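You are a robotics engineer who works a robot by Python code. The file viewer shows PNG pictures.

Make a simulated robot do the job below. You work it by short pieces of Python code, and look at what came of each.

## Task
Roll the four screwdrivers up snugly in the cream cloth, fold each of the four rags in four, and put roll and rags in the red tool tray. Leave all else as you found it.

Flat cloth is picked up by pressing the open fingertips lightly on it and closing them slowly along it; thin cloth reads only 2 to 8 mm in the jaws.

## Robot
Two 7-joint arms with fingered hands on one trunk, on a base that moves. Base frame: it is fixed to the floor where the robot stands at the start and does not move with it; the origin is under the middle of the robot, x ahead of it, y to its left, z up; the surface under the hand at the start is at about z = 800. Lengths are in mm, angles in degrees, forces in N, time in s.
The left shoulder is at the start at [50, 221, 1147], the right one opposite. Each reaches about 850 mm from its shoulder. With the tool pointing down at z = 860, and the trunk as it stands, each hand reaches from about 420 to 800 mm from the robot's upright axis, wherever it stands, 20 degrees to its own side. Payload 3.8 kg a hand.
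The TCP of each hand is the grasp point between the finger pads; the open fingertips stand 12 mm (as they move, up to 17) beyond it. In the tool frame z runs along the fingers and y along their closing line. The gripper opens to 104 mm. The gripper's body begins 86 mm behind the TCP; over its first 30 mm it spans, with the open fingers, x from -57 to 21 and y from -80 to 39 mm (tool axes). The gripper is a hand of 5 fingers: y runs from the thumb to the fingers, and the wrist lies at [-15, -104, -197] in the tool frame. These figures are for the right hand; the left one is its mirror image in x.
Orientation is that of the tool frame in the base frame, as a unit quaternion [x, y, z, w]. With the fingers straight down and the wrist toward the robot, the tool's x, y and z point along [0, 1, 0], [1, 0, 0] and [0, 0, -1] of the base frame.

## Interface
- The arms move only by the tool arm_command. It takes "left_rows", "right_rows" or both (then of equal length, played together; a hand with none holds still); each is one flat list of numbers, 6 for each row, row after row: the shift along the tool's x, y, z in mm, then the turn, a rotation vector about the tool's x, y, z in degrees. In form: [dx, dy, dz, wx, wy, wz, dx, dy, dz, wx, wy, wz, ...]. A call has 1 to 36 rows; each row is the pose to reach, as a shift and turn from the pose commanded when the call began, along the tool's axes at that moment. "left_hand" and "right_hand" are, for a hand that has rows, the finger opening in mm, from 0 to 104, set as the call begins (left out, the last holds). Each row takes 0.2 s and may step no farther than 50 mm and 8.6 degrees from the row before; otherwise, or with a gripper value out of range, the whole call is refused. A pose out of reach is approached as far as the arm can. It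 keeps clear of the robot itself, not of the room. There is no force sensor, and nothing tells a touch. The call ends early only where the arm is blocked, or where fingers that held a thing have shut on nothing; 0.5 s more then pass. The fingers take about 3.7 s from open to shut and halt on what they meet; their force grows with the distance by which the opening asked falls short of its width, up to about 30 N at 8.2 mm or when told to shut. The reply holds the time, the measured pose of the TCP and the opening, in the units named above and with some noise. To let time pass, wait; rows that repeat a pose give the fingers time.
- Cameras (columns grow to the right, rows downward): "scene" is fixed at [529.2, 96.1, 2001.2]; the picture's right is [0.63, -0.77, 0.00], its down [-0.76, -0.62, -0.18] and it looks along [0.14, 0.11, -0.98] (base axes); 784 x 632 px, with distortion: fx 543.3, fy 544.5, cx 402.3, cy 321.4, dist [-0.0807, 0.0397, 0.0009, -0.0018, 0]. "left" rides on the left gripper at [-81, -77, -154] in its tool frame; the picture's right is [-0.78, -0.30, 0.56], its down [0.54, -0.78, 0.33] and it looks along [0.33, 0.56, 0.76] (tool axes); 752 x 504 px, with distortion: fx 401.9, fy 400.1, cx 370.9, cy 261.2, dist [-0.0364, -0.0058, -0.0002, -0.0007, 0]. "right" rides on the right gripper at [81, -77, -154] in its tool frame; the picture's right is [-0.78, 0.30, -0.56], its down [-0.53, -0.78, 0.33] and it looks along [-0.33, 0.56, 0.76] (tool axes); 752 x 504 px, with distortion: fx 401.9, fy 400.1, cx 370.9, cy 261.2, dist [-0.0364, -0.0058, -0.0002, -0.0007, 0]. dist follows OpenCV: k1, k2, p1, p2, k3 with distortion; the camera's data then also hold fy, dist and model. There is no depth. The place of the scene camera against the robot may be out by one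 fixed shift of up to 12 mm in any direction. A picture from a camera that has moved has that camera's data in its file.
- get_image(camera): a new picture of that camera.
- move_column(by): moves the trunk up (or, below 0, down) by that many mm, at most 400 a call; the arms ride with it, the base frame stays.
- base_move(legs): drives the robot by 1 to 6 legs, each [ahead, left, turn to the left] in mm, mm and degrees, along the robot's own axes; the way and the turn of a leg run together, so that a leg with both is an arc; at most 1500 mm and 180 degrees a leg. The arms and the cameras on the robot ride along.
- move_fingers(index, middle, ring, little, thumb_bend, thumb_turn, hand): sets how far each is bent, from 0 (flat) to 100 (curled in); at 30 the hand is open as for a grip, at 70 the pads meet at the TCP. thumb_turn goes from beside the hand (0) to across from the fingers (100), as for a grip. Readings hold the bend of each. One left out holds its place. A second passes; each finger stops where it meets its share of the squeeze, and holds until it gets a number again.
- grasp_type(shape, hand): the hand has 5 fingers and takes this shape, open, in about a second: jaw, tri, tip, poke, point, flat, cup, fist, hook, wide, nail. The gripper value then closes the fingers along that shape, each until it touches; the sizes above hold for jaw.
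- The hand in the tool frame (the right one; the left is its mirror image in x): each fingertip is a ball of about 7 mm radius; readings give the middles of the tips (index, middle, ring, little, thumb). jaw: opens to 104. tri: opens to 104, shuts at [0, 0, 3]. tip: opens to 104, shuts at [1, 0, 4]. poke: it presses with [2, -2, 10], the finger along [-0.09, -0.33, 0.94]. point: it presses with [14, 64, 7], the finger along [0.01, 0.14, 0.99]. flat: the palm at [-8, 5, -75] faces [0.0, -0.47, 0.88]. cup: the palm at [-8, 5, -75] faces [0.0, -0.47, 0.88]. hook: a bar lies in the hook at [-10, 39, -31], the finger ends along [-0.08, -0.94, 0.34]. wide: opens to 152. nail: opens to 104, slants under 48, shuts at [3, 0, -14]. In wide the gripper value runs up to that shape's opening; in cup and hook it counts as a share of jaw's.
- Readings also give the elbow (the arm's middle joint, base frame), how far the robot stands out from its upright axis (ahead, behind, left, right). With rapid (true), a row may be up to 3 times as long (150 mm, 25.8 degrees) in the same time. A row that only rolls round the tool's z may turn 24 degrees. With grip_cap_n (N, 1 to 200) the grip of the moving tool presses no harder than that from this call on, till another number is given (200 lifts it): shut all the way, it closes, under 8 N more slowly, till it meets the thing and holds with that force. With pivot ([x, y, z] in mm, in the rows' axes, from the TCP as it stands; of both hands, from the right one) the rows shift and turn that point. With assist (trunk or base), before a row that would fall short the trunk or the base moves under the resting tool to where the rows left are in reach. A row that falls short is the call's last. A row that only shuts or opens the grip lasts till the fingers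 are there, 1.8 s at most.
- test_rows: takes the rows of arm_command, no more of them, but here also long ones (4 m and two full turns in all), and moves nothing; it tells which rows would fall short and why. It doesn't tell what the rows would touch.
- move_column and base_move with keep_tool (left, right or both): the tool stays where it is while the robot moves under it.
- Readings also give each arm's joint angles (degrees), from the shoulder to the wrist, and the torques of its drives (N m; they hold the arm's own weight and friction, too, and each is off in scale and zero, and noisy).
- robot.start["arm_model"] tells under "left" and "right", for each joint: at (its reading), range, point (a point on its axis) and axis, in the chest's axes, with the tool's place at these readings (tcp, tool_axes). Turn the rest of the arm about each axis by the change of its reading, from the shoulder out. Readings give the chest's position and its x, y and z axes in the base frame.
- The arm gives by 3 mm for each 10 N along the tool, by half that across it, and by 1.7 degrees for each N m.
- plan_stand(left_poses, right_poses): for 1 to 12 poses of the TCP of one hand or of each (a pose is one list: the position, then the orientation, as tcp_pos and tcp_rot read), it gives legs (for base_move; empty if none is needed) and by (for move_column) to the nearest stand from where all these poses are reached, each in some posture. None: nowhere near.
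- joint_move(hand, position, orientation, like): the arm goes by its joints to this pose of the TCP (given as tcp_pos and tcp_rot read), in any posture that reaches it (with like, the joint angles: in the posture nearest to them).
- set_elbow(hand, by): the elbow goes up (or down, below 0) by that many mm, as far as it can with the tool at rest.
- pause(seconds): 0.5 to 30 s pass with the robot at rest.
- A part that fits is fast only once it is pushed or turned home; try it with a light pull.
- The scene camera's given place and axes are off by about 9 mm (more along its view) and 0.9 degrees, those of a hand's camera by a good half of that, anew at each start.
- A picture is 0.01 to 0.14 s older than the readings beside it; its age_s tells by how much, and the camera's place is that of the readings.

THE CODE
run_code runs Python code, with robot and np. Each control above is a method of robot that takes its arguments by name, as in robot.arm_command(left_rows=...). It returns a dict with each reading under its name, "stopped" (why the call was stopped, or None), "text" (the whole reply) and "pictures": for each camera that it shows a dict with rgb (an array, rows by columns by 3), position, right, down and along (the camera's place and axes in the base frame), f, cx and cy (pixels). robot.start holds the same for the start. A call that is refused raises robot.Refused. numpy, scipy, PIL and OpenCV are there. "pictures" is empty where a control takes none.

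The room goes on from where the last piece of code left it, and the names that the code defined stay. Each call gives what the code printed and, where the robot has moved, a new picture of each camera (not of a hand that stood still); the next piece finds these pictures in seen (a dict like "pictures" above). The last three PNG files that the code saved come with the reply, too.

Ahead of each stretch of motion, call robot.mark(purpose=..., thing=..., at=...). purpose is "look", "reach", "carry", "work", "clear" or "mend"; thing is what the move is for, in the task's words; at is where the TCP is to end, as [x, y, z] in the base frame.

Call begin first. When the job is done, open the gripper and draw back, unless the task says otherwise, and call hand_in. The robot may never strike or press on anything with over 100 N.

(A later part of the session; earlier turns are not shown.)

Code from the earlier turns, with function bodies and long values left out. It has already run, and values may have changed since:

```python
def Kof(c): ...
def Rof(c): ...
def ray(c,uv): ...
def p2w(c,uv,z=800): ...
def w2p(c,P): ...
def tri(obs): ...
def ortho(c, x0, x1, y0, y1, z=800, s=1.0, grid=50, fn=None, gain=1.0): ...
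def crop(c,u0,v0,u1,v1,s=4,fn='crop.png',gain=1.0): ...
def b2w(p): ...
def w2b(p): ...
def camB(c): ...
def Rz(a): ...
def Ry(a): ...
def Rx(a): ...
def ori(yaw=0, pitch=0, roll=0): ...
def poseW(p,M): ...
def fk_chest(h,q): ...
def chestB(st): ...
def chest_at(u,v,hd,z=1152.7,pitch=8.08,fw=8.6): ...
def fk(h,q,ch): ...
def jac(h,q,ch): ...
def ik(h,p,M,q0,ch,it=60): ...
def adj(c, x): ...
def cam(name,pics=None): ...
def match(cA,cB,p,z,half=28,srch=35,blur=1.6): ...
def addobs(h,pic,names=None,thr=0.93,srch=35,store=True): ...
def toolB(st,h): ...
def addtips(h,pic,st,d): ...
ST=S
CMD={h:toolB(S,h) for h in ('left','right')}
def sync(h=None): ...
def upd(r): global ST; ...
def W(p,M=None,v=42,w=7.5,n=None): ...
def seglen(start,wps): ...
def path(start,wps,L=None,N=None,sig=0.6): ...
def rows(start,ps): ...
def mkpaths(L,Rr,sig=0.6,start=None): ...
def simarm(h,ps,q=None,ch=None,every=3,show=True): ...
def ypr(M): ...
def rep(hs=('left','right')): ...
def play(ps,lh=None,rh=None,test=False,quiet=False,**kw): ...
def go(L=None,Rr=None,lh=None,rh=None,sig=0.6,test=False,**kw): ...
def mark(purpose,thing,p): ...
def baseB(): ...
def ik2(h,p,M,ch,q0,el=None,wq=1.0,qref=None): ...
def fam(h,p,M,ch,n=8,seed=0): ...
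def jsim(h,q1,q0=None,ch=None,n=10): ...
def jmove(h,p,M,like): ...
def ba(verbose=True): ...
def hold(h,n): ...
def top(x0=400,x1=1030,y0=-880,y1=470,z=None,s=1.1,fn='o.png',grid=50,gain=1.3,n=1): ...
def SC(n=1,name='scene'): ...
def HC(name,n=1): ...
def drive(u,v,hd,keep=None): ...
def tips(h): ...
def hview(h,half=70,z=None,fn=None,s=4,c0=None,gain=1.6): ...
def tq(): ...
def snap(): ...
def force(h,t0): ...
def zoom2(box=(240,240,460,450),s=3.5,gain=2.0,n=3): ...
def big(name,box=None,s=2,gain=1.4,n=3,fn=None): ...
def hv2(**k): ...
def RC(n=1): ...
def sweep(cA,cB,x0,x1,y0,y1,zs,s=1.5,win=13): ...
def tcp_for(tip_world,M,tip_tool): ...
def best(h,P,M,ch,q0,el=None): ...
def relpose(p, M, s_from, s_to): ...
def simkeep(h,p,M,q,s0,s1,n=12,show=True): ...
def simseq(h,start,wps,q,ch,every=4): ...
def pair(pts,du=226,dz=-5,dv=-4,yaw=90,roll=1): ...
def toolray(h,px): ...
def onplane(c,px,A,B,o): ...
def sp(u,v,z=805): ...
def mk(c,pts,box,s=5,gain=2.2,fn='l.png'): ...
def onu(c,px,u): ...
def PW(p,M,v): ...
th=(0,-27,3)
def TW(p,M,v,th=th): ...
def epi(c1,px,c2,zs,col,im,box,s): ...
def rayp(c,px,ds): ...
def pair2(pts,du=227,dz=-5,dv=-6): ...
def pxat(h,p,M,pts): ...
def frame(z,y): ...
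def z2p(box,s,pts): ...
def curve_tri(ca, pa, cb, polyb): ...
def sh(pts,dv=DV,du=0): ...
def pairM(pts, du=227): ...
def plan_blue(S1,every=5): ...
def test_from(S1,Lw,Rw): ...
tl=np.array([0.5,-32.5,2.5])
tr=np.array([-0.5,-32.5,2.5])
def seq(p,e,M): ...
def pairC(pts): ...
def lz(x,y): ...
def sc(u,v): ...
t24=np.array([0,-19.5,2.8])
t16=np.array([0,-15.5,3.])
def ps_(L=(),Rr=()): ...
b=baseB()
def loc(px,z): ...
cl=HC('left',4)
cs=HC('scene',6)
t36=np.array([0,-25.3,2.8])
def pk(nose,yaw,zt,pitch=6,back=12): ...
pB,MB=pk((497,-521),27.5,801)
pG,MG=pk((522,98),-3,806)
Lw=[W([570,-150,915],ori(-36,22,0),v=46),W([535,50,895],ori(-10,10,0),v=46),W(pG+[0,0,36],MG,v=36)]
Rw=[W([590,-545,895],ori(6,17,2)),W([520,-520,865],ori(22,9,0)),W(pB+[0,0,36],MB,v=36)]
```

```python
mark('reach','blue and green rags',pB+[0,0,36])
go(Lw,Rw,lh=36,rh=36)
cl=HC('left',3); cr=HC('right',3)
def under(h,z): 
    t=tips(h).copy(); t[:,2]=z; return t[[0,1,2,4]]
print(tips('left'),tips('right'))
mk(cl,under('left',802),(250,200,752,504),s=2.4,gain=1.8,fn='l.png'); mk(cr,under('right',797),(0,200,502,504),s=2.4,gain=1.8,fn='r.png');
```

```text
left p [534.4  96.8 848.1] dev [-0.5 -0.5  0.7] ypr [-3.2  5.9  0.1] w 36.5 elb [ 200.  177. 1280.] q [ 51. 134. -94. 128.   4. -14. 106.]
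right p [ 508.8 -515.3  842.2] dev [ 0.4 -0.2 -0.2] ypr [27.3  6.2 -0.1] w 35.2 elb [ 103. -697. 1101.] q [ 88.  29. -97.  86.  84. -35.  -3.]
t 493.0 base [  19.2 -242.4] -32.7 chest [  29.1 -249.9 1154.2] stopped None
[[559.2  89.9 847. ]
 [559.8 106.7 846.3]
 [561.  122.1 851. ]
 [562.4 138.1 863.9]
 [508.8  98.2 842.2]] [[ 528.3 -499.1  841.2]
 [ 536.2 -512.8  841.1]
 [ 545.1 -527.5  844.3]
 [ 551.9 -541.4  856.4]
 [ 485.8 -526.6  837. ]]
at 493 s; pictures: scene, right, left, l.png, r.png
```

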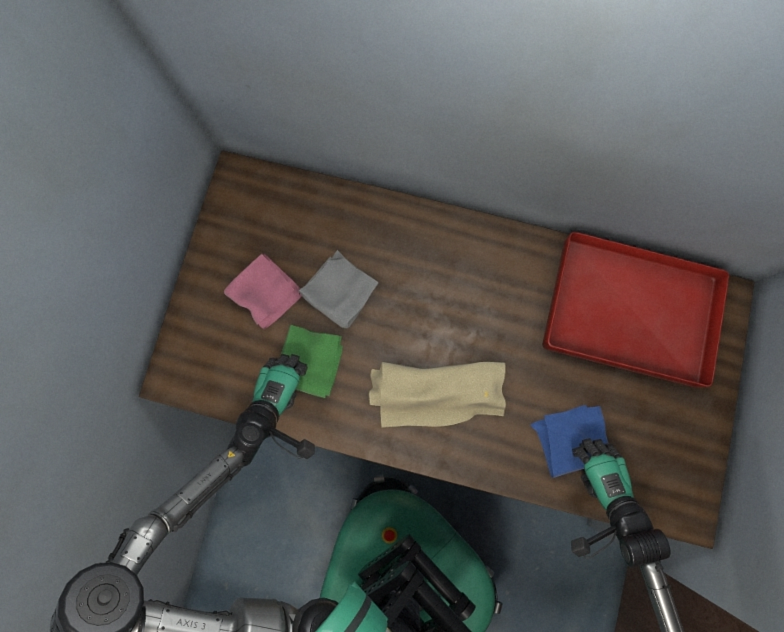

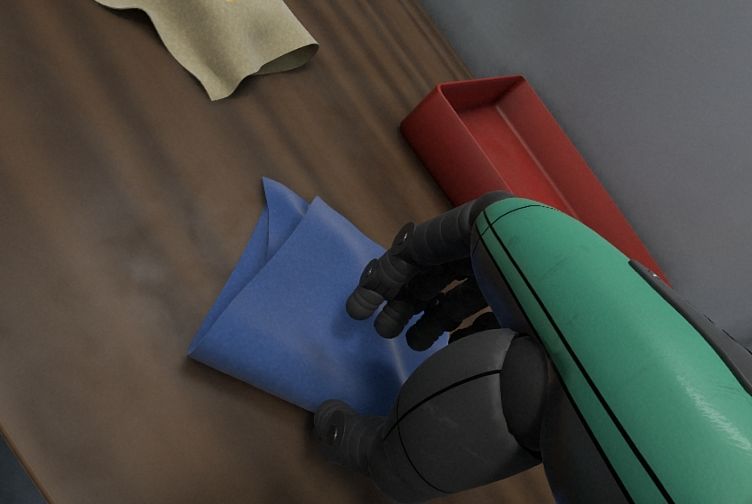

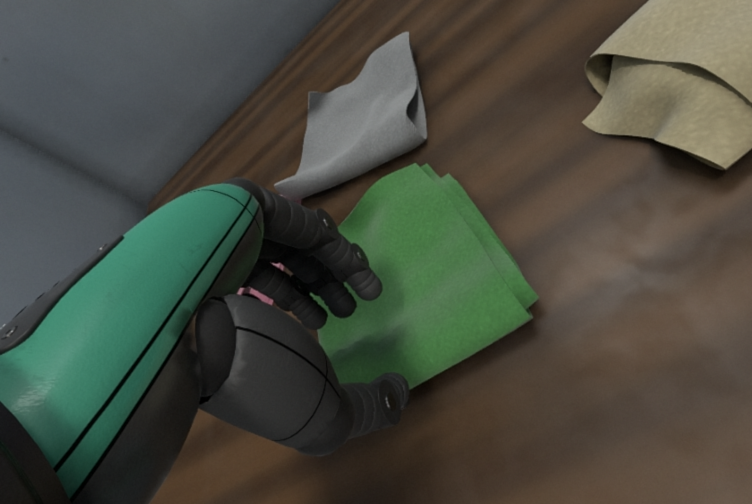

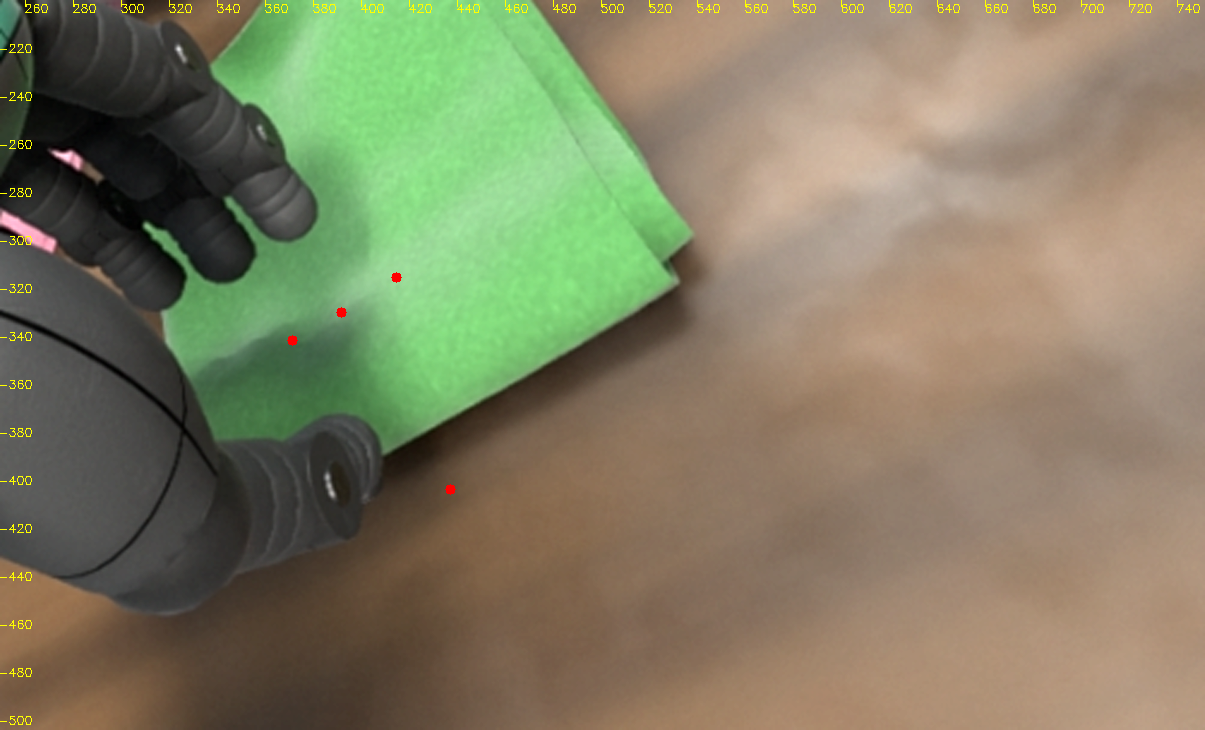

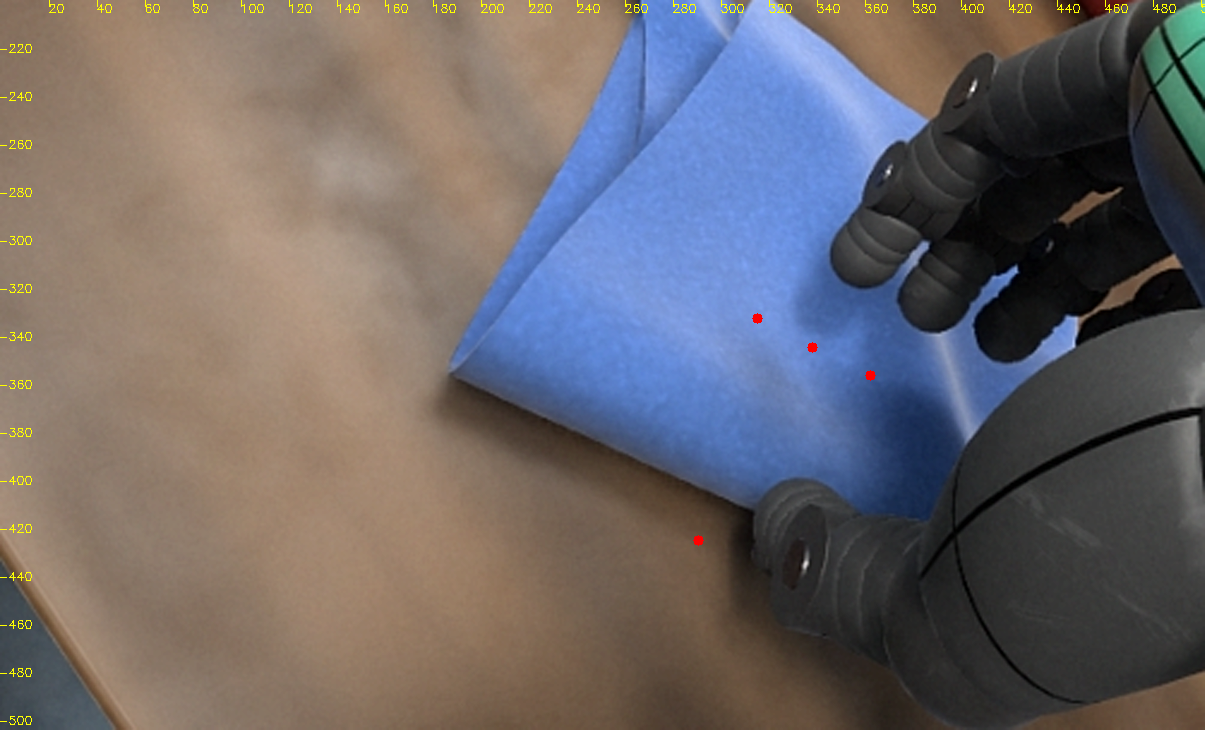

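```python
print(p2w(cl,np.array([(531,317),(410,388),(340,420)],float),808)); print(p2w(cr,np.array([(188,355),(312,411)],float),802))
cs=HC('scene',8); cs_roll=cs; cl_roll=cl; cr_roll=cr
ortho(cs,470,730,-380,-10,z=820,s=3.4,fn='o.png',gain=1.35)
mk(HC('left',5),[],(570,0,752,190),s=5,gain=1.7,fn='l.png'); mk(HC('right',5),[],(90,0,340,115),s=5,gain=1.7,fn='r.png');
```

```text
[[519.3  36.  808. ]
 [520.6 106.4 808. ]
 [525.7 153.7 808. ]]
[[ 464.7 -472.   802. ]
 [ 496.4 -528.2  802. ]]
at 493 s; pictures: o.png, l.png, r.png
```

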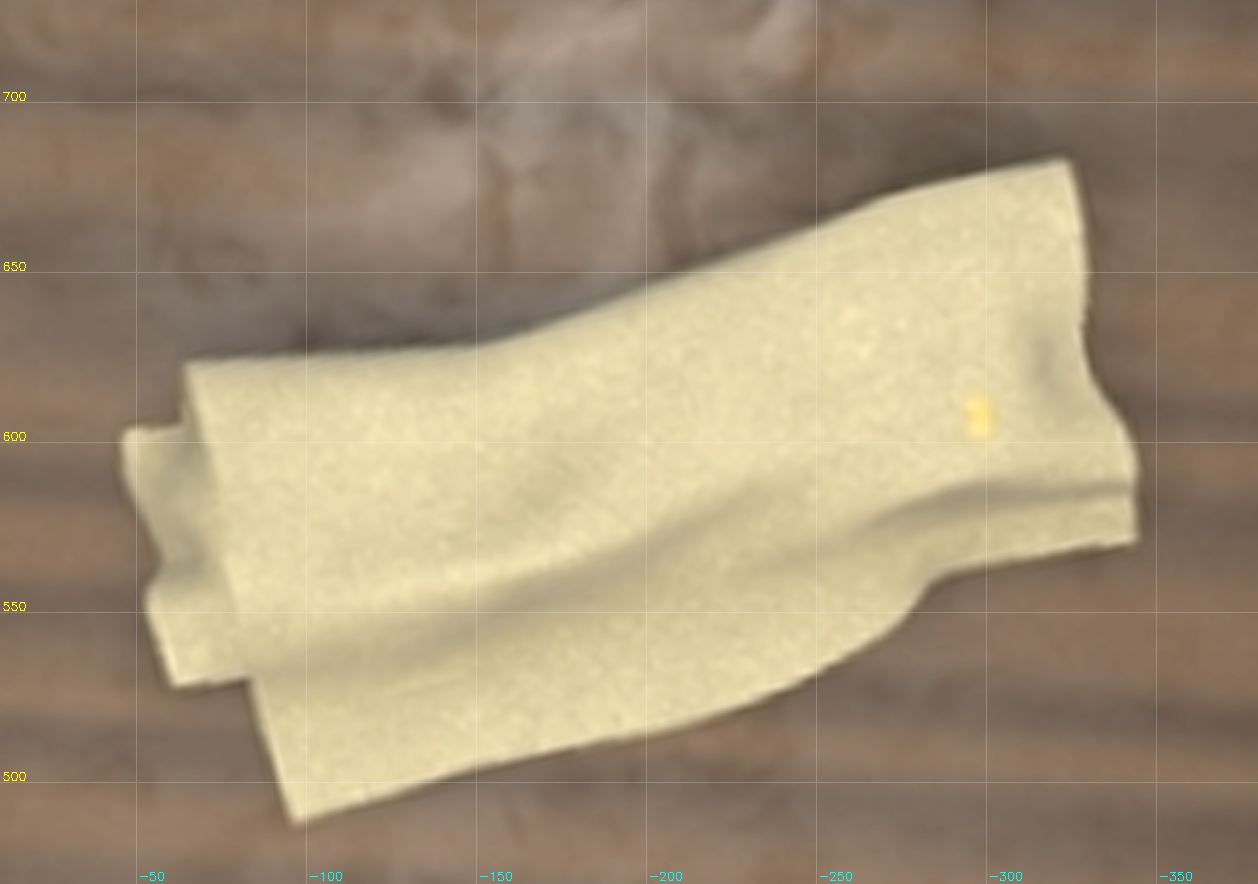

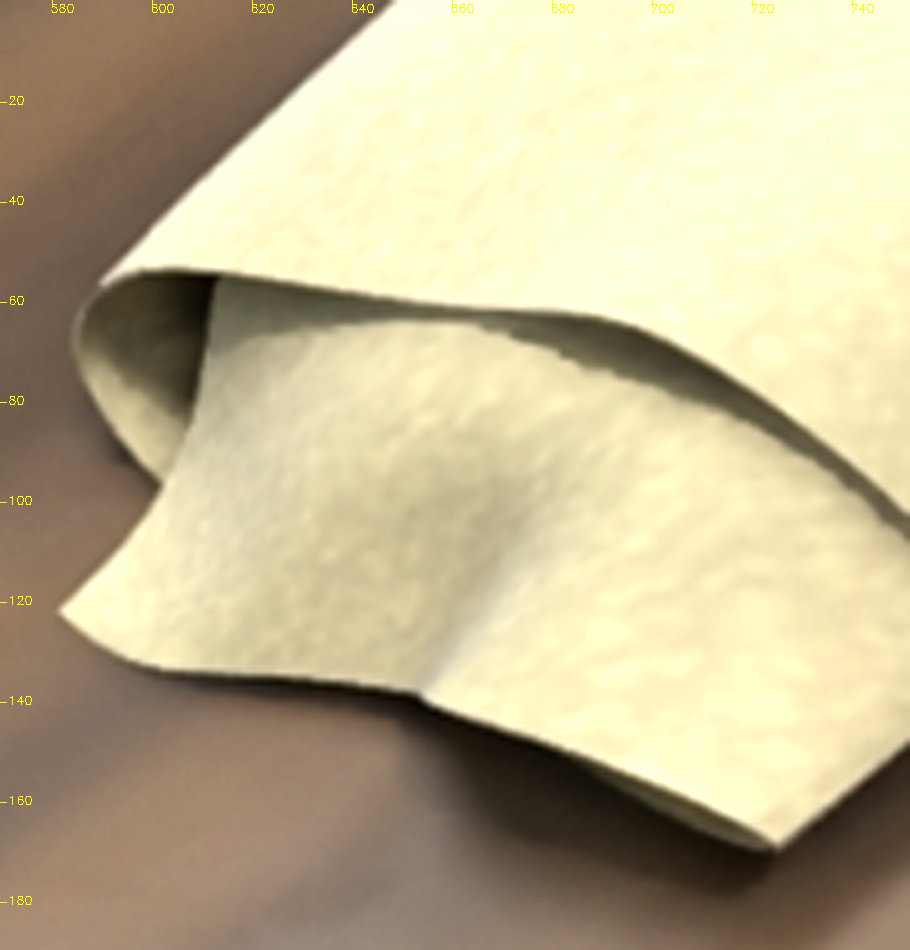

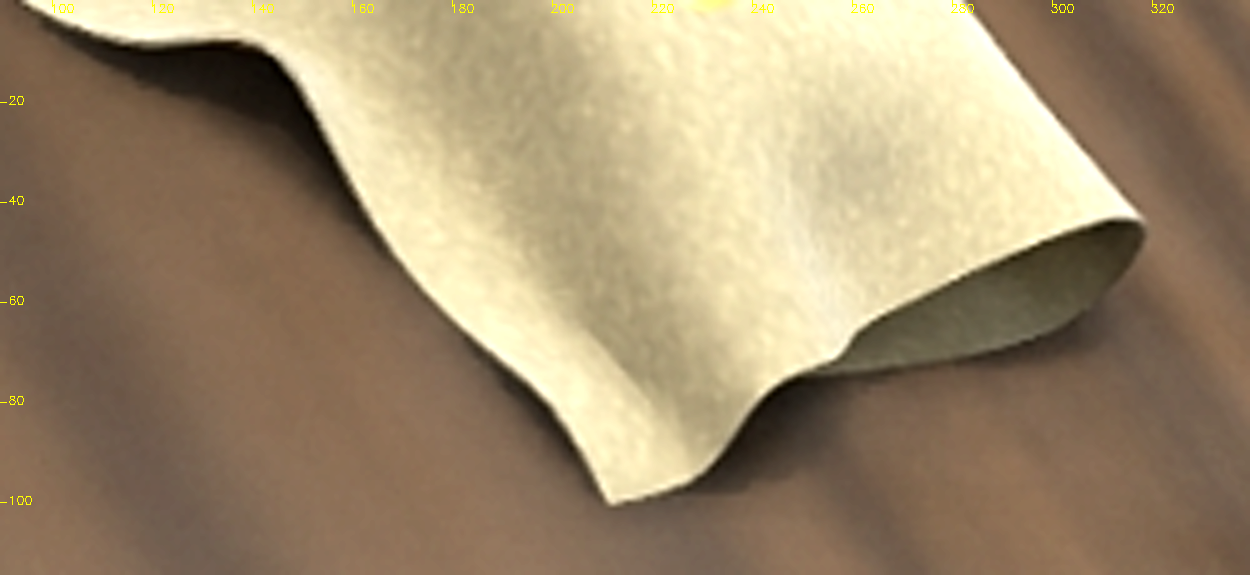

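```python
pB,MB=pk((493.5,-523),28.5,799.5); pG,MG=pk((520.5,97),-3,804.5)
t0=snap()
mark('reach','blue and green rags',pB)
go([W(pG+[0,0,10],MG,v=18),W(pG,MG,v=7)],[W(pB+[0,0,10],MB,v=18),W(pB,MB,v=7)])
print(force('left',t0),force('right',t0)); print(tips('left'),tips('right'))
```

```text
left p [532.4  96.7 813.7] dev [-1.   0.4  3.8] ypr [-3.2  6.   0.2] w 36.5 elb [ 207.  190. 1248.] q [  58.  129. -102.  125.   -1.  -16.  106.]
right p [ 504.8 -516.8  809. ] dev [-0.   0.   4.1] ypr [28.5  6.1 -0.1] w 35.5 elb [ 105. -694. 1086.] q [ 86.  28. -99.  83.  86. -32.  -7.]
t 494.1 base [  19.1 -242.3] -32.7 chest [  27.2 -250.  1153.7] stopped None
[-3.   0.7 11.8] [ 0.2 -0.7  6.7]
[[557.2  89.9 812.6]
 [557.8 106.7 811.9]
 [559.  122.  816.7]
 [560.4 138.  829.6]
 [507.3  97.4 808.1]] [[ 524.  -500.3  807.9]
 [ 532.1 -513.7  807.8]
 [ 541.3 -528.3  811.1]
 [ 548.4 -542.1  823.1]
 [ 484.  -528.   803.5]]
at 494 s; pictures: scene, right, left
```

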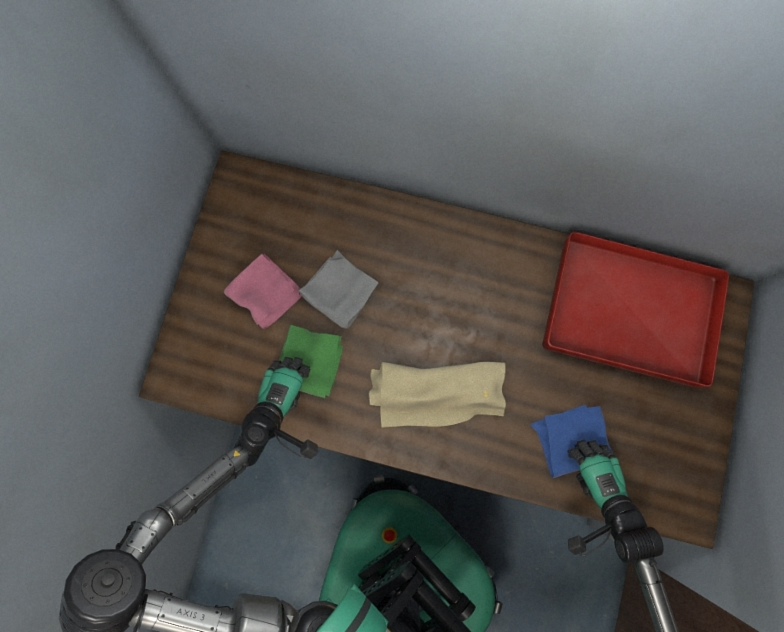

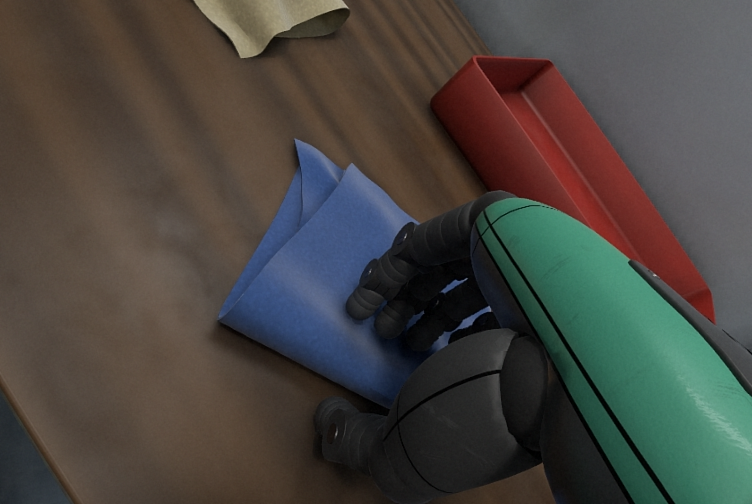

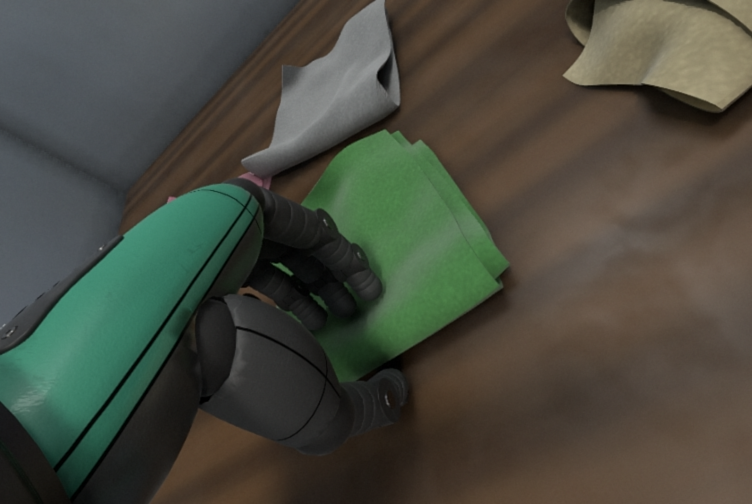

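```python
def closep(p,yaw,dz=1.0,adv=14,p0=6,p1=14):
    n=np.array([np.cos(np.radians(yaw)),np.sin(np.radians(yaw)),0])
    return [W(p+n*adv*f+np.array([0,0,dz*min(1,2*f)-1.2*f]),ori(yaw,p0+(p1-p0)*f,0),n=k) for f,k in [(0.1,1),(0.45,2),(0.8,2),(1,1),(1,3)]]
mark('reach','blue and green rags',pB)
go(closep(pG,-3,1.5),closep(pB,28.5,1.5),lh=0,rh=0,sig=0.3,grip_cap_n=20)
print(force('left',t0),force('right',t0)); print(tips('left'),tips('right'))
big('left',box=(220,120,580,460),s=3,gain=1.8,fn='l.png'); big('right',box=(160,120,520,460),s=3,gain=1.8,fn='r.png')
```

```text
left p [546.   95.4 814.9] dev [-1.3 -0.2  4.7] ypr [-2.8 14.1  0. ] w 0.0 elb [ 174.  202. 1205.] q [  75.  131. -113.  125.  -13.  -19.  108.]
right p [ 517.1 -511.6  809.2] dev [-0.  -1.4  4. ] ypr [28.4 14.1 -0.1] w 0.0 elb [  95. -695. 1070.] q [ 82.  29. -96.  83.  86. -24. -11.]
t 496.3 base [  19.3 -242.3] -32.7 chest [  27.2 -250.3 1153.4] stopped None
[-12.7   3.2  21. ] [-1.3 -1.4  6.7]
[[549.9  88.9 812. ]
 [551.  105.5 810.8]
 [547.1 124.1 815.2]
 [547.2 137.7 826.8]
 [533.9  96.4 808.5]] [[ 520.4 -503.3  806.1]
 [ 528.  -518.8  806.9]
 [ 529.9 -535.3  808.6]
 [ 536.5 -549.7  821.8]
 [ 509.7 -515.6  803.3]]
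at 497 s; pictures: scene, right, left, l.png, r.png
```

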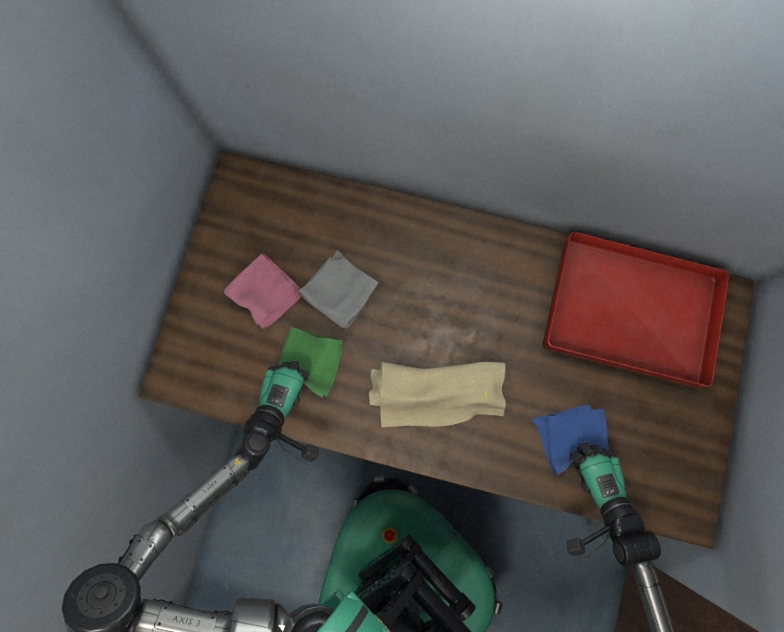

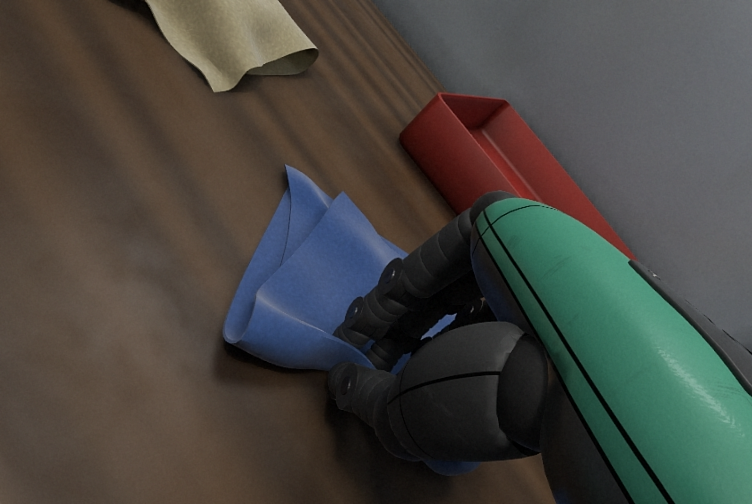

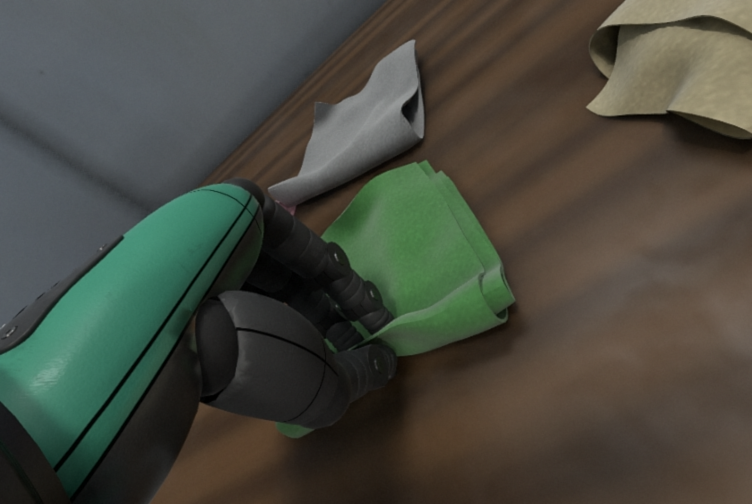

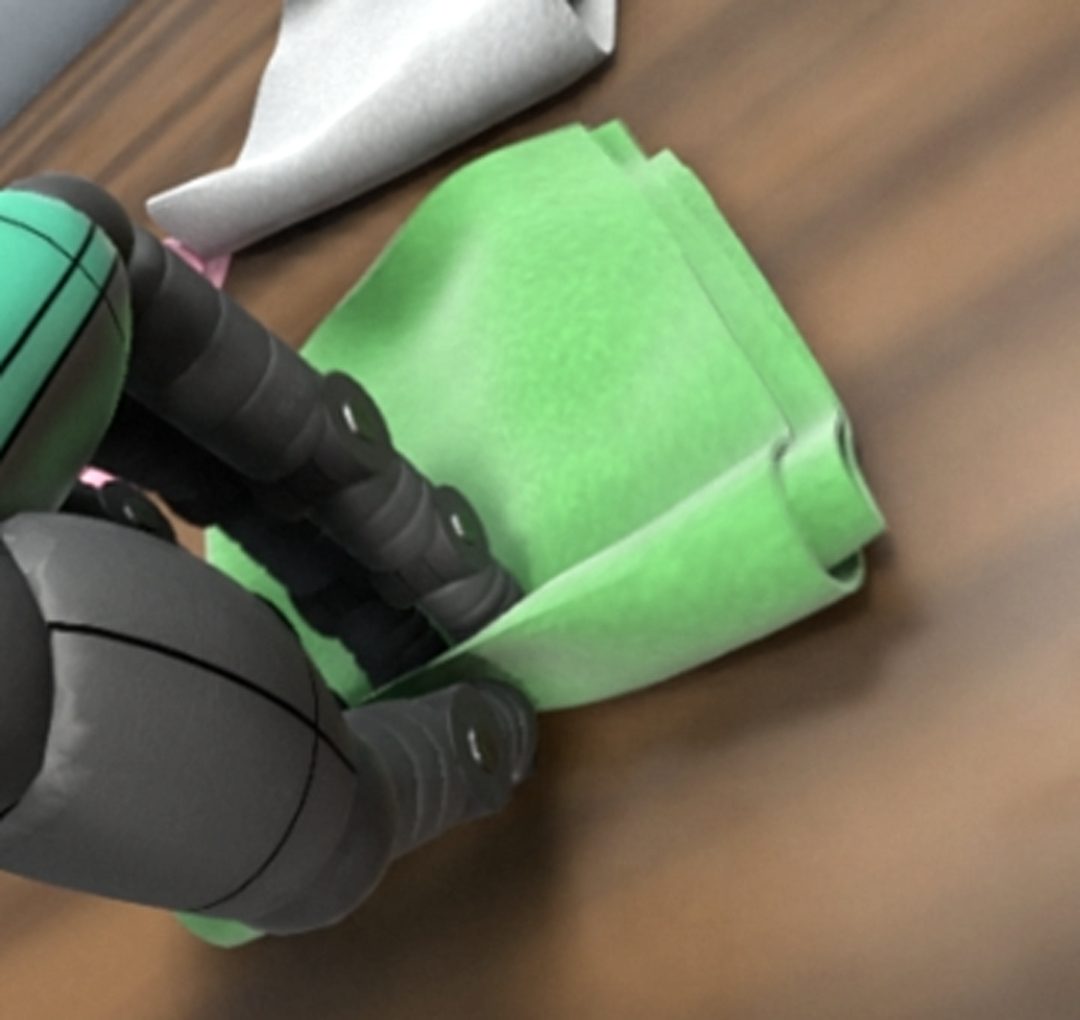

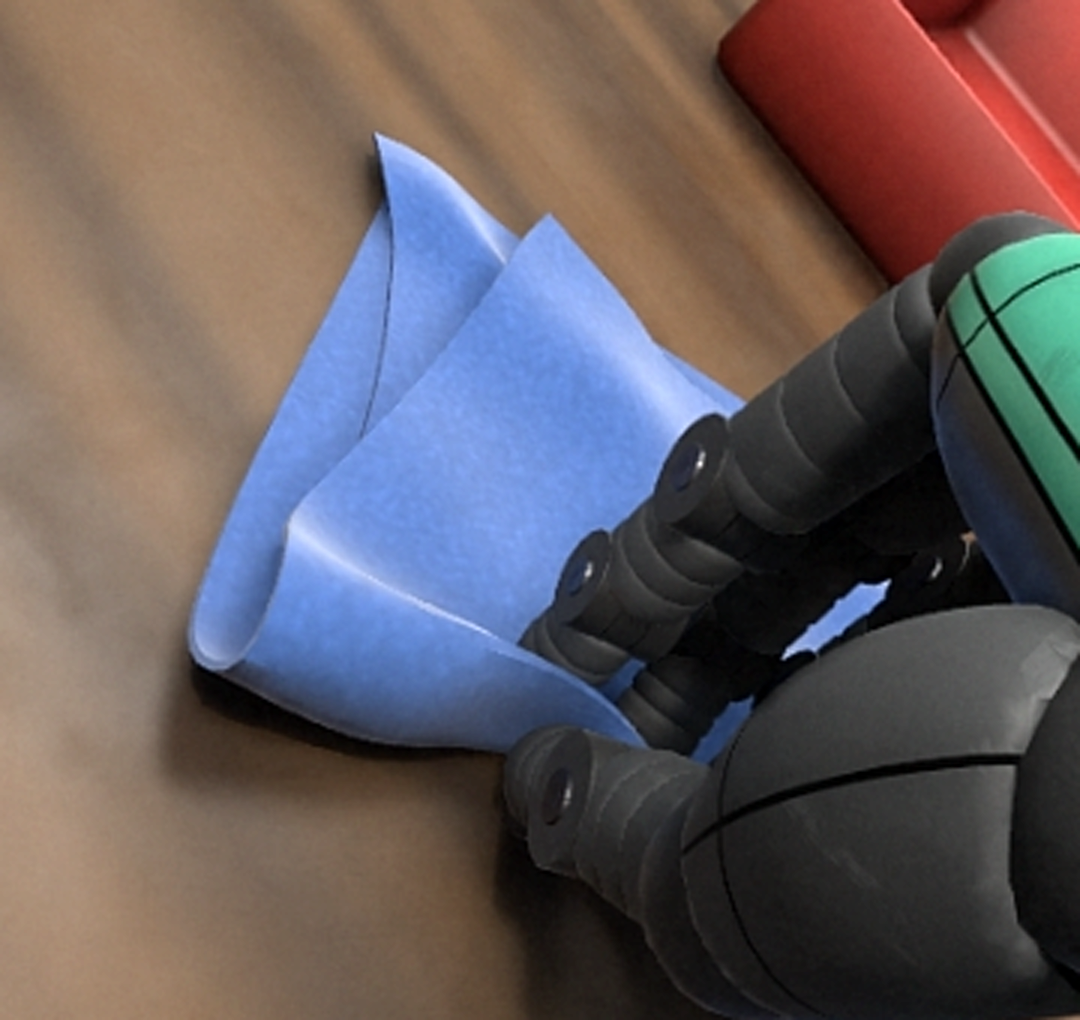

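```python
S0=baseB(); T=np.array([215,-325,-20.])
eL=relpose([900,-470,1000],ori(-8,25,0),T,S0); eR=relpose([900,-640,995],ori(-4,25,0),T,S0)
print(eL[0],ypr(eL[1]),eR[0],ypr(eR[1]))
pl,Ml=CMD['left']; pr,Mr=CMD['right']
Lw=[W(pl+[6,0,30],ori(-3,15,0),v=18),W(pl+[35,-4,100],ori(-4,16,0),v=28),W(pl+[70,-30,165],ori(-7,18,0),v=32),W([640,-100,1000],ori(-12,22,0),v=40),W(*eL,v=40)]
Rw=[W(pr+[5,3,30],ori(28,15,0),v=18),W(pr+[32,14,100],ori(26,16,0),v=28),W(pr+[62,0,165],ori(16,18,0),v=32),W([600,-590,990],ori(2,22,0),v=40),W(*eR,v=40)]
ps=mkpaths(Lw,Rw); qL=simarm('left',ps['left']); qR=simarm('right',ps['right']); play(ps,test=True)
chT=chest_at(*T)
print('at T')
simseq('left',(np.array([900,-470,1000.]),ori(-8,25,0)),[W([965,-470,930],ori(-8,25,0)),W([875,-470,825],ori(-8,32,0))],qL,chT,2)
simseq('right',(np.array([900,-640,995.]),ori(-4,25,0)),[W([965,-640,925],ori(-4,25,0)),W([875,-640,820],ori(-4,32,0)),W([840,-640,830],ori(-4,32,0)),W([830,-660,930],ori(-4,32,0))],qR,chT,2);
```

```text
[ 653.7 -538.  1000. ] [-20.8  25.    0. ] [ 615.9 -703.7  995. ] [-16.8  25.    0. ]
left 0 [549.3  95.6 819.9] q [  74.  131. -112.  125.  -13.  -18.  108.] err 0.1 0.0 elb [ 173.  201. 1208.] wr [400. 118. 985.]
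left 3 [571.1  93.1 882.9] q [ 62. 135. -96. 127.  -2. -15. 107.] err 0.0 0.0 elb [ 176.  187. 1256.] wr [ 419.  118. 1045.]
left 6 [608.   71.1 957.7] q [ 48. 139. -76. 127.   9. -10. 108.] err 0.0 0.0 elb [ 192.  160. 1309.] wr [ 452.  103. 1114.]
left 9 [629.4 -22.4 988.4] q [ 37. 137. -58. 132.  16. -19. 110.] err 0.2 0.0 elb [ 228.  141. 1328.] wr [ 468.   20. 1138.]
left 12 [ 641.1 -135.8  999.9] q [ 22. 129. -33. 134.  26. -35. 108.] err 0.0 0.0 elb [ 293.  122. 1322.] wr [ 477.  -83. 1143.]
left 15 [ 644.7 -250.7 1000. ] q [ -8. 123.   5. 130.  34. -50. 106.] err 0.0 0.0 elb [ 373.   78. 1297.] wr [ 481. -191. 1141.]
left 18 [ 648.3 -365.6 1000. ] q [-31. 141.  27. 118.  40. -53. 114.] err 0.0 0.0 elb [ 415.  -30. 1315.] wr [ 486. -299. 1138.]
left 21 [ 651.9 -480.5 1000. ] q [-61. 144.  62. 100.  39. -65.  97.] err 0.0 0.0 elb [ 463.  -92. 1227.] wr [ 490. -407. 1136.]
left 22 [ 653.  -516.2 1000. ] q [-61. 144.  62.  98.  38. -59.  97.] err 18.2 4.5 elb [ 463.  -92. 1227.] wr [ 497. -407. 1138.]
left 23 [ 653.7 -538.  1000. ] q [-61. 144.  62.  98.  37. -56.  98.] err 30.2 7.2 elb [ 463.  -92. 1227.] wr [ 501. -407. 1139.]
right 0 [ 518.7 -509.2  814.9] q [ 82.  29. -96.  84.  86. -24. -10.] err 0.0 0.0 elb [  94. -695. 1072.] wr [ 394. -594.  980.]
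right 3 [ 538.6 -500.5  877.9] q [ 88.  28. -94.  85.  84. -28.  -3.] err 0.0 0.0 elb [ 104. -696. 1099.] wr [ 408. -583. 1040.]
right 6 [ 571.1 -507.1  952.7] q [ 95.  25. -93.  84.  76. -32.  14.] err 0.0 0.0 elb [ 119. -690. 1134.] wr [ 425. -572. 1109.]
right 9 [ 590.2 -552.6  980.7] q [ 98.  26. -92.  82.  67. -33.  27.] err 0.0 0.0 elb [ 115. -693. 1144.] wr [ 428. -592. 1130.]
right 12 [ 601.3 -599.2  990.3] q [ 97.  27. -92.  80.  60. -34.  35.] err 0.1 0.0 elb [ 111. -696. 1144.] wr [ 430. -616. 1133.]
right 15 [ 605.5 -629.1  991.7] q [ 97.  28. -91.  78.  56. -35.  40.] err 0.1 0.0 elb [ 109. -697. 1143.] wr [ 432. -630. 1132.]
right 18 [ 609.7 -659.   993. ] q [ 97.  28. -91.  75.  52. -36.  44.] err 0.1 0.0 elb [ 109. -697. 1141.] wr [ 434. -645. 1131.]
right 21 [ 613.9 -688.8  994.3] q [ 96.  27. -91.  72.  49. -36.  47.] err 0.1 0.0 elb [ 111. -696. 1140.] wr [ 439. -659. 1130.]
right 23 [ 615.9 -703.7  995. ] q [ 96.  27. -90.  70.  47. -37.  49.] err 0.0 0.0 elb [ 113. -695. 1139.] wr [ 441. -667. 1130.]
24 rows: every row is in reach
left fingertips at the last pose, as now bent (base frame): [[826.0, -214.0, 998.0], [825.0, -194.0, 997.0], [818.0, -180.0, 1000.0], [814.0, -166.0, 1012.0], [811.0, -208.0, 993.0]]
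right fingertips at the last pose, as now bent (base frame): [[865.0, -367.0, 994.0], [865.0, -386.0, 994.0], [862.0, -401.0, 995.0], [860.0, -418.0, 1007.0], [851.0, -375.0, 988.0]]
at T
left 0 [ 915.  -470.   983.8] q [-61. 144.  59.  96.  36. -51.  99.] err 37.8 8.3 elb [ 613.  -76. 1224.] wr [ 734. -366. 1125.]
left 1 [ 939.1 -470.   957.1] q [-61. 144.  55.  93.  33. -45. 102.] err 52.0 9.9 elb [ 613.  -75. 1222.] wr [ 752. -350. 1105.]
left 2 [ 952.6 -470.   928.3] q [-61. 144.  51.  92.  30. -41. 107.] err 66.2 11.1 elb [ 614.  -74. 1220.] wr [ 760. -336. 1085.]
left 3 [ 937.9 -470.   899. ] q [-61. 144.  47.  95.  25. -41. 113.] err 71.9 11.8 elb [ 614.  -73. 1219.] wr [ 746. -331. 1062.]
left 4 [ 913.1 -470.   869.4] q [-61. 144.  44.  99.  19. -44. 120.] err 76.4 12.9 elb [ 614.  -72. 1218.] wr [ 726. -326. 1040.]
left 5 [ 889.4 -470.   841.8] q [-61. 144.  42. 103.  15. -45. 125.] err 83.0 14.4 elb [ 614.  -71. 1217.] wr [ 707. -320. 1021.]
left 6 [ 875. -470.  825.] q [-61. 144.  40. 105.  12. -46. 128.] err 88.1 15.5 elb [ 614.  -71. 1216.] wr [ 696. -315. 1011.]
right 0 [ 916.  -640.   977.8] q [ 95.  23. -91.  62.  48. -34.  47.] err 0.0 0.0 elb [ 419. -725. 1131.] wr [ 737. -643. 1112.]
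right 2 [ 951.3 -640.   918.8] q [ 90.  11. -92.  41.  52. -23.  40.] err 0.1 0.0 elb [ 447. -673. 1103.] wr [ 771. -642. 1051.]
right 4 [ 905.8 -640.   856.3] q [ 79.  22. -87.  60.  16. -24.  68.] err 0.0 0.0 elb [ 406. -718. 1055.] wr [ 717. -642.  976.]
right 6 [ 848.9 -641.8  837.2] q [ 69.  33. -81.  78.   0. -30.  76.] err 0.0 0.0 elb [ 355. -755. 1026.] wr [ 655. -643.  949.]
right 8 [ 832.3 -655.4  907.1] q [ 77.  41. -83.  89.  12. -34.  70.] err 0.1 0.0 elb [ 339. -785. 1065.] wr [ 639. -657. 1019.]
right 9 [ 830. -660.  930.] q [ 80.  42. -83.  91.  17. -35.  68.] err 0.0 0.0 elb [ 336. -791. 1078.] wr [ 636. -661. 1042.]
at 497 s; pictures: scene
```

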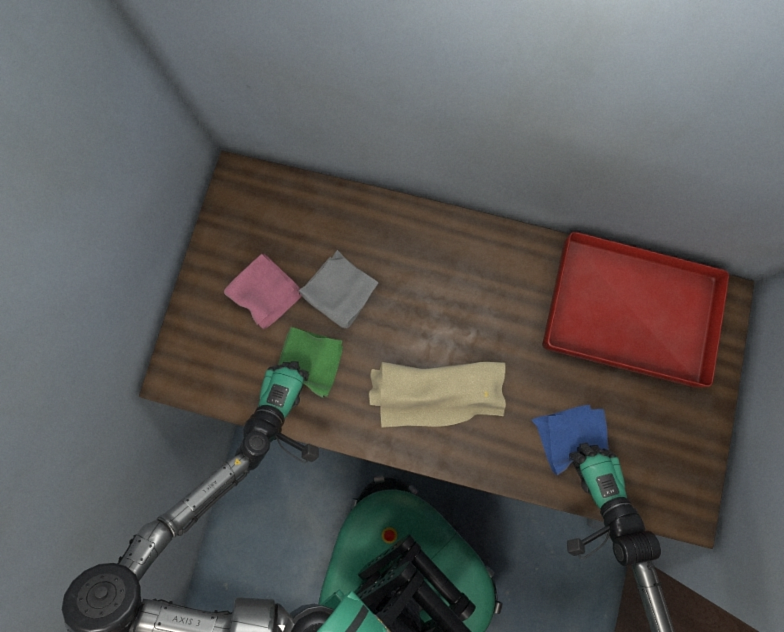

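```python
def rel(w): return W(*relpose(w['p'],w['M'],T,S0))
eL=relpose([900,-465,995],ori(-10,25,0),T,S0); eR=relpose([900,-655,990],ori(4,25,0),T,S0)
Lw=[W(pl+[6,0,30],ori(-3,16,0),v=18),W(pl+[38,-4,100],ori(-5,20,0),v=28),W(pl+[80,-40,155],ori(-12,25,0),v=32),W([670,-150,975],ori(-24,28,0),v=42),W(*eL,v=42)]
Rw=[W(pr+[5,3,30],ori(28,15,0),v=18),W(pr+[32,14,100],ori(26,16,0),v=28),W(pr+[62,0,160],ori(16,18,0),v=32),W([595,-590,985],ori(4,22,0),v=42),W(*eR,v=42)]
ps=mkpaths(Lw,Rw); qL=simarm('left',ps['left'])
layL=[W([965,-465,930],ori(-10,25,0)),W([875,-465,825],ori(-10,32,0)),W([840,-465,835],ori(-10,32,0))]
layR=[W([965,-655,925],ori(4,25,0)),W([875,-655,820],ori(4,32,0)),W([840,-655,830],ori(4,32,0))]
print(robot.test_rows(left_rows=rows(CMD['left'],ps['left']+[(rel(w)['p'],rel(w)['M']) for w in layL]),right_rows=rows(CMD['right'],ps['right']+[(rel(w)['p'],rel(w)['M']) for w in layR]))['text'])
simseq('left',(np.array([900,-465,995.]),ori(-10,25,0)),layL,qL,chT,2);
```

```text
left 0 [549.3  95.6 819.8] q [  75.  131. -113.  125.  -13.  -19.  108.] err 0.0 0.0 elb [ 171.  202. 1206.] wr [399. 118. 984.]
left 3 [572.5  93.1 882.1] q [  68.  136. -100.  127.   -7.  -15.  107.] err 0.0 0.0 elb [ 163.  193. 1238.] wr [ 413.  120. 1036.]
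left 6 [615.4  64.7 949.3] q [ 63. 135. -87. 126.  -3. -10. 107.] err 0.0 0.0 elb [ 175.  186. 1258.] wr [ 446.  110. 1088.]
left 9 [646.  -34.5 969.5] q [ 54. 127. -72. 128.   2. -17. 106.] err 0.0 0.0 elb [ 231.  181. 1261.] wr [ 478.   34. 1100.]
left 12 [ 667.9 -152.6  975.2] q [ 38. 112. -49. 128.  14. -29.  95.] err 0.0 0.0 elb [ 309.  164. 1233.] wr [ 505.  -65. 1101.]
left 15 [ 665.1 -272.6  981.4] q [ 33.  77. -28. 125.  24. -57.  65.] err 0.0 0.0 elb [ 381.  119. 1088.] wr [ 504. -186. 1110.]
left 18 [ 660.4 -392.8  987.7] q [ 51.  47. -40. 113.  14. -74.  55.] err 0.0 0.0 elb [ 425.   -7. 1008.] wr [ 500. -308. 1119.]
left 21 [ 655.7 -510.4  993.8] q [ 63.  25. -48.  94.   6. -78.  54.] err 0.1 0.0 elb [ 435. -126. 1009.] wr [ 497. -427. 1128.]
left 22 [ 654.8 -533.1  995. ] q [ 65.  21. -49.  89.   5. -77.  55.] err 0.0 0.0 elb [ 433. -148. 1014.] wr [ 497. -450. 1130.]
every row is in reach
left fingertips at the last pose, as now bent (base frame): [[767.0, -222.0, 834.0], [766.0, -202.0, 833.0], [760.0, -188.0, 835.0], [754.0, -173.0, 847.0], [752.0, -216.0, 826.0]]
right fingertips at the last pose, as now bent (base frame): [[808.0, -394.0, 830.0], [811.0, -412.0, 830.0], [811.0, -428.0, 830.0], [809.0, -445.0, 841.0], [796.0, -403.0, 822.0]]
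left 0 [ 915.3 -465.   979.7] q [ 66.  20. -50.  85.   5. -73.  54.] err 0.0 0.0 elb [ 596. -142. 1013.] wr [ 743. -419. 1114.]
left 2 [ 952.6 -465.   927.1] q [ 65.  18. -51.  73.   2. -62.  56.] err 0.0 0.0 elb [ 592. -153. 1006.] wr [ 779. -419. 1060.]
left 4 [ 913.3 -465.   869.7] q [ 55.  21. -54.  81.  -9. -61.  66.] err 0.1 0.0 elb [ 569. -132.  969.] wr [ 732. -418.  992.]
left 6 [ 859.9 -465.   832.1] q [ 47.  23. -58.  89. -20. -65.  74.] err 0.0 0.0 elb [ 544. -114.  942.] wr [ 673. -417.  945.]
left 7 [ 840. -465.  835.] q [ 46.  24. -58.  93. -21. -67.  74.] err 0.0 0.0 elb [ 539. -108.  937.] wr [ 652. -417.  947.]
at 497 s; pictures: scene
```

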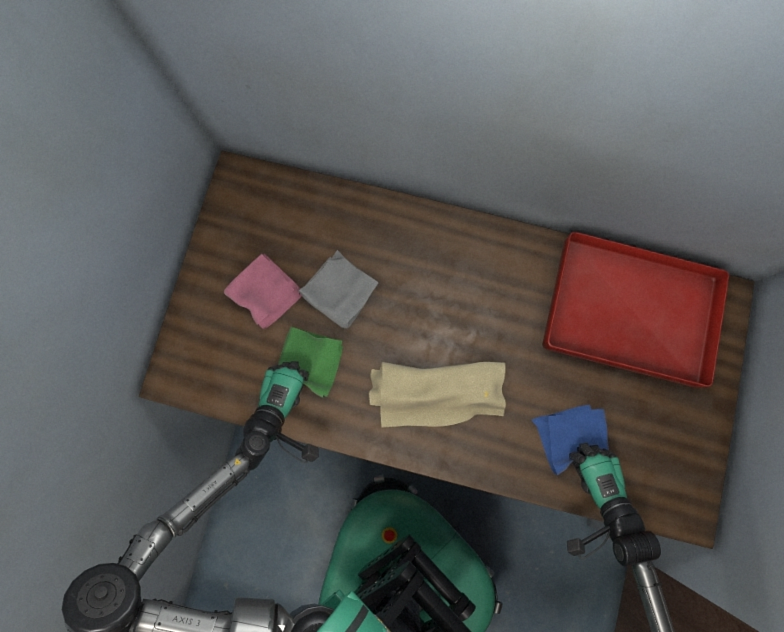

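```python
mark('carry','blue and green rags',eR[0])
play(ps)
big('left',s=1.5,gain=1.8,fn='l.png'); big('right',s=1.5,gain=1.8,fn='r.png'); top(420,900,-860,-350,z=930,s=2,gain=1.6);
```

```text
left p [ 654.6 -533.1  995.1] dev [-0.2  0.   0.1] ypr [-22.8  25.   -0. ] w 0.0 elb [ 437. -147. 1016.] q [ 66.  22. -50.  90.   5. -78.  55.]
right p [ 612.8 -718.8  990.6] dev [ 0.2 -0.5  0.6] ypr [-8.6 24.9  0.1] w 0.0 elb [ 106. -701. 1141.] q [ 96.  29. -92.  66.  66. -28.  28.]
t 502.5 base [  19.2 -242.4] -32.7 chest [  29.2 -250.  1153.8] stopped None
at 504 s; pictures: scene, right, left, l.png, r.png, o.png
```

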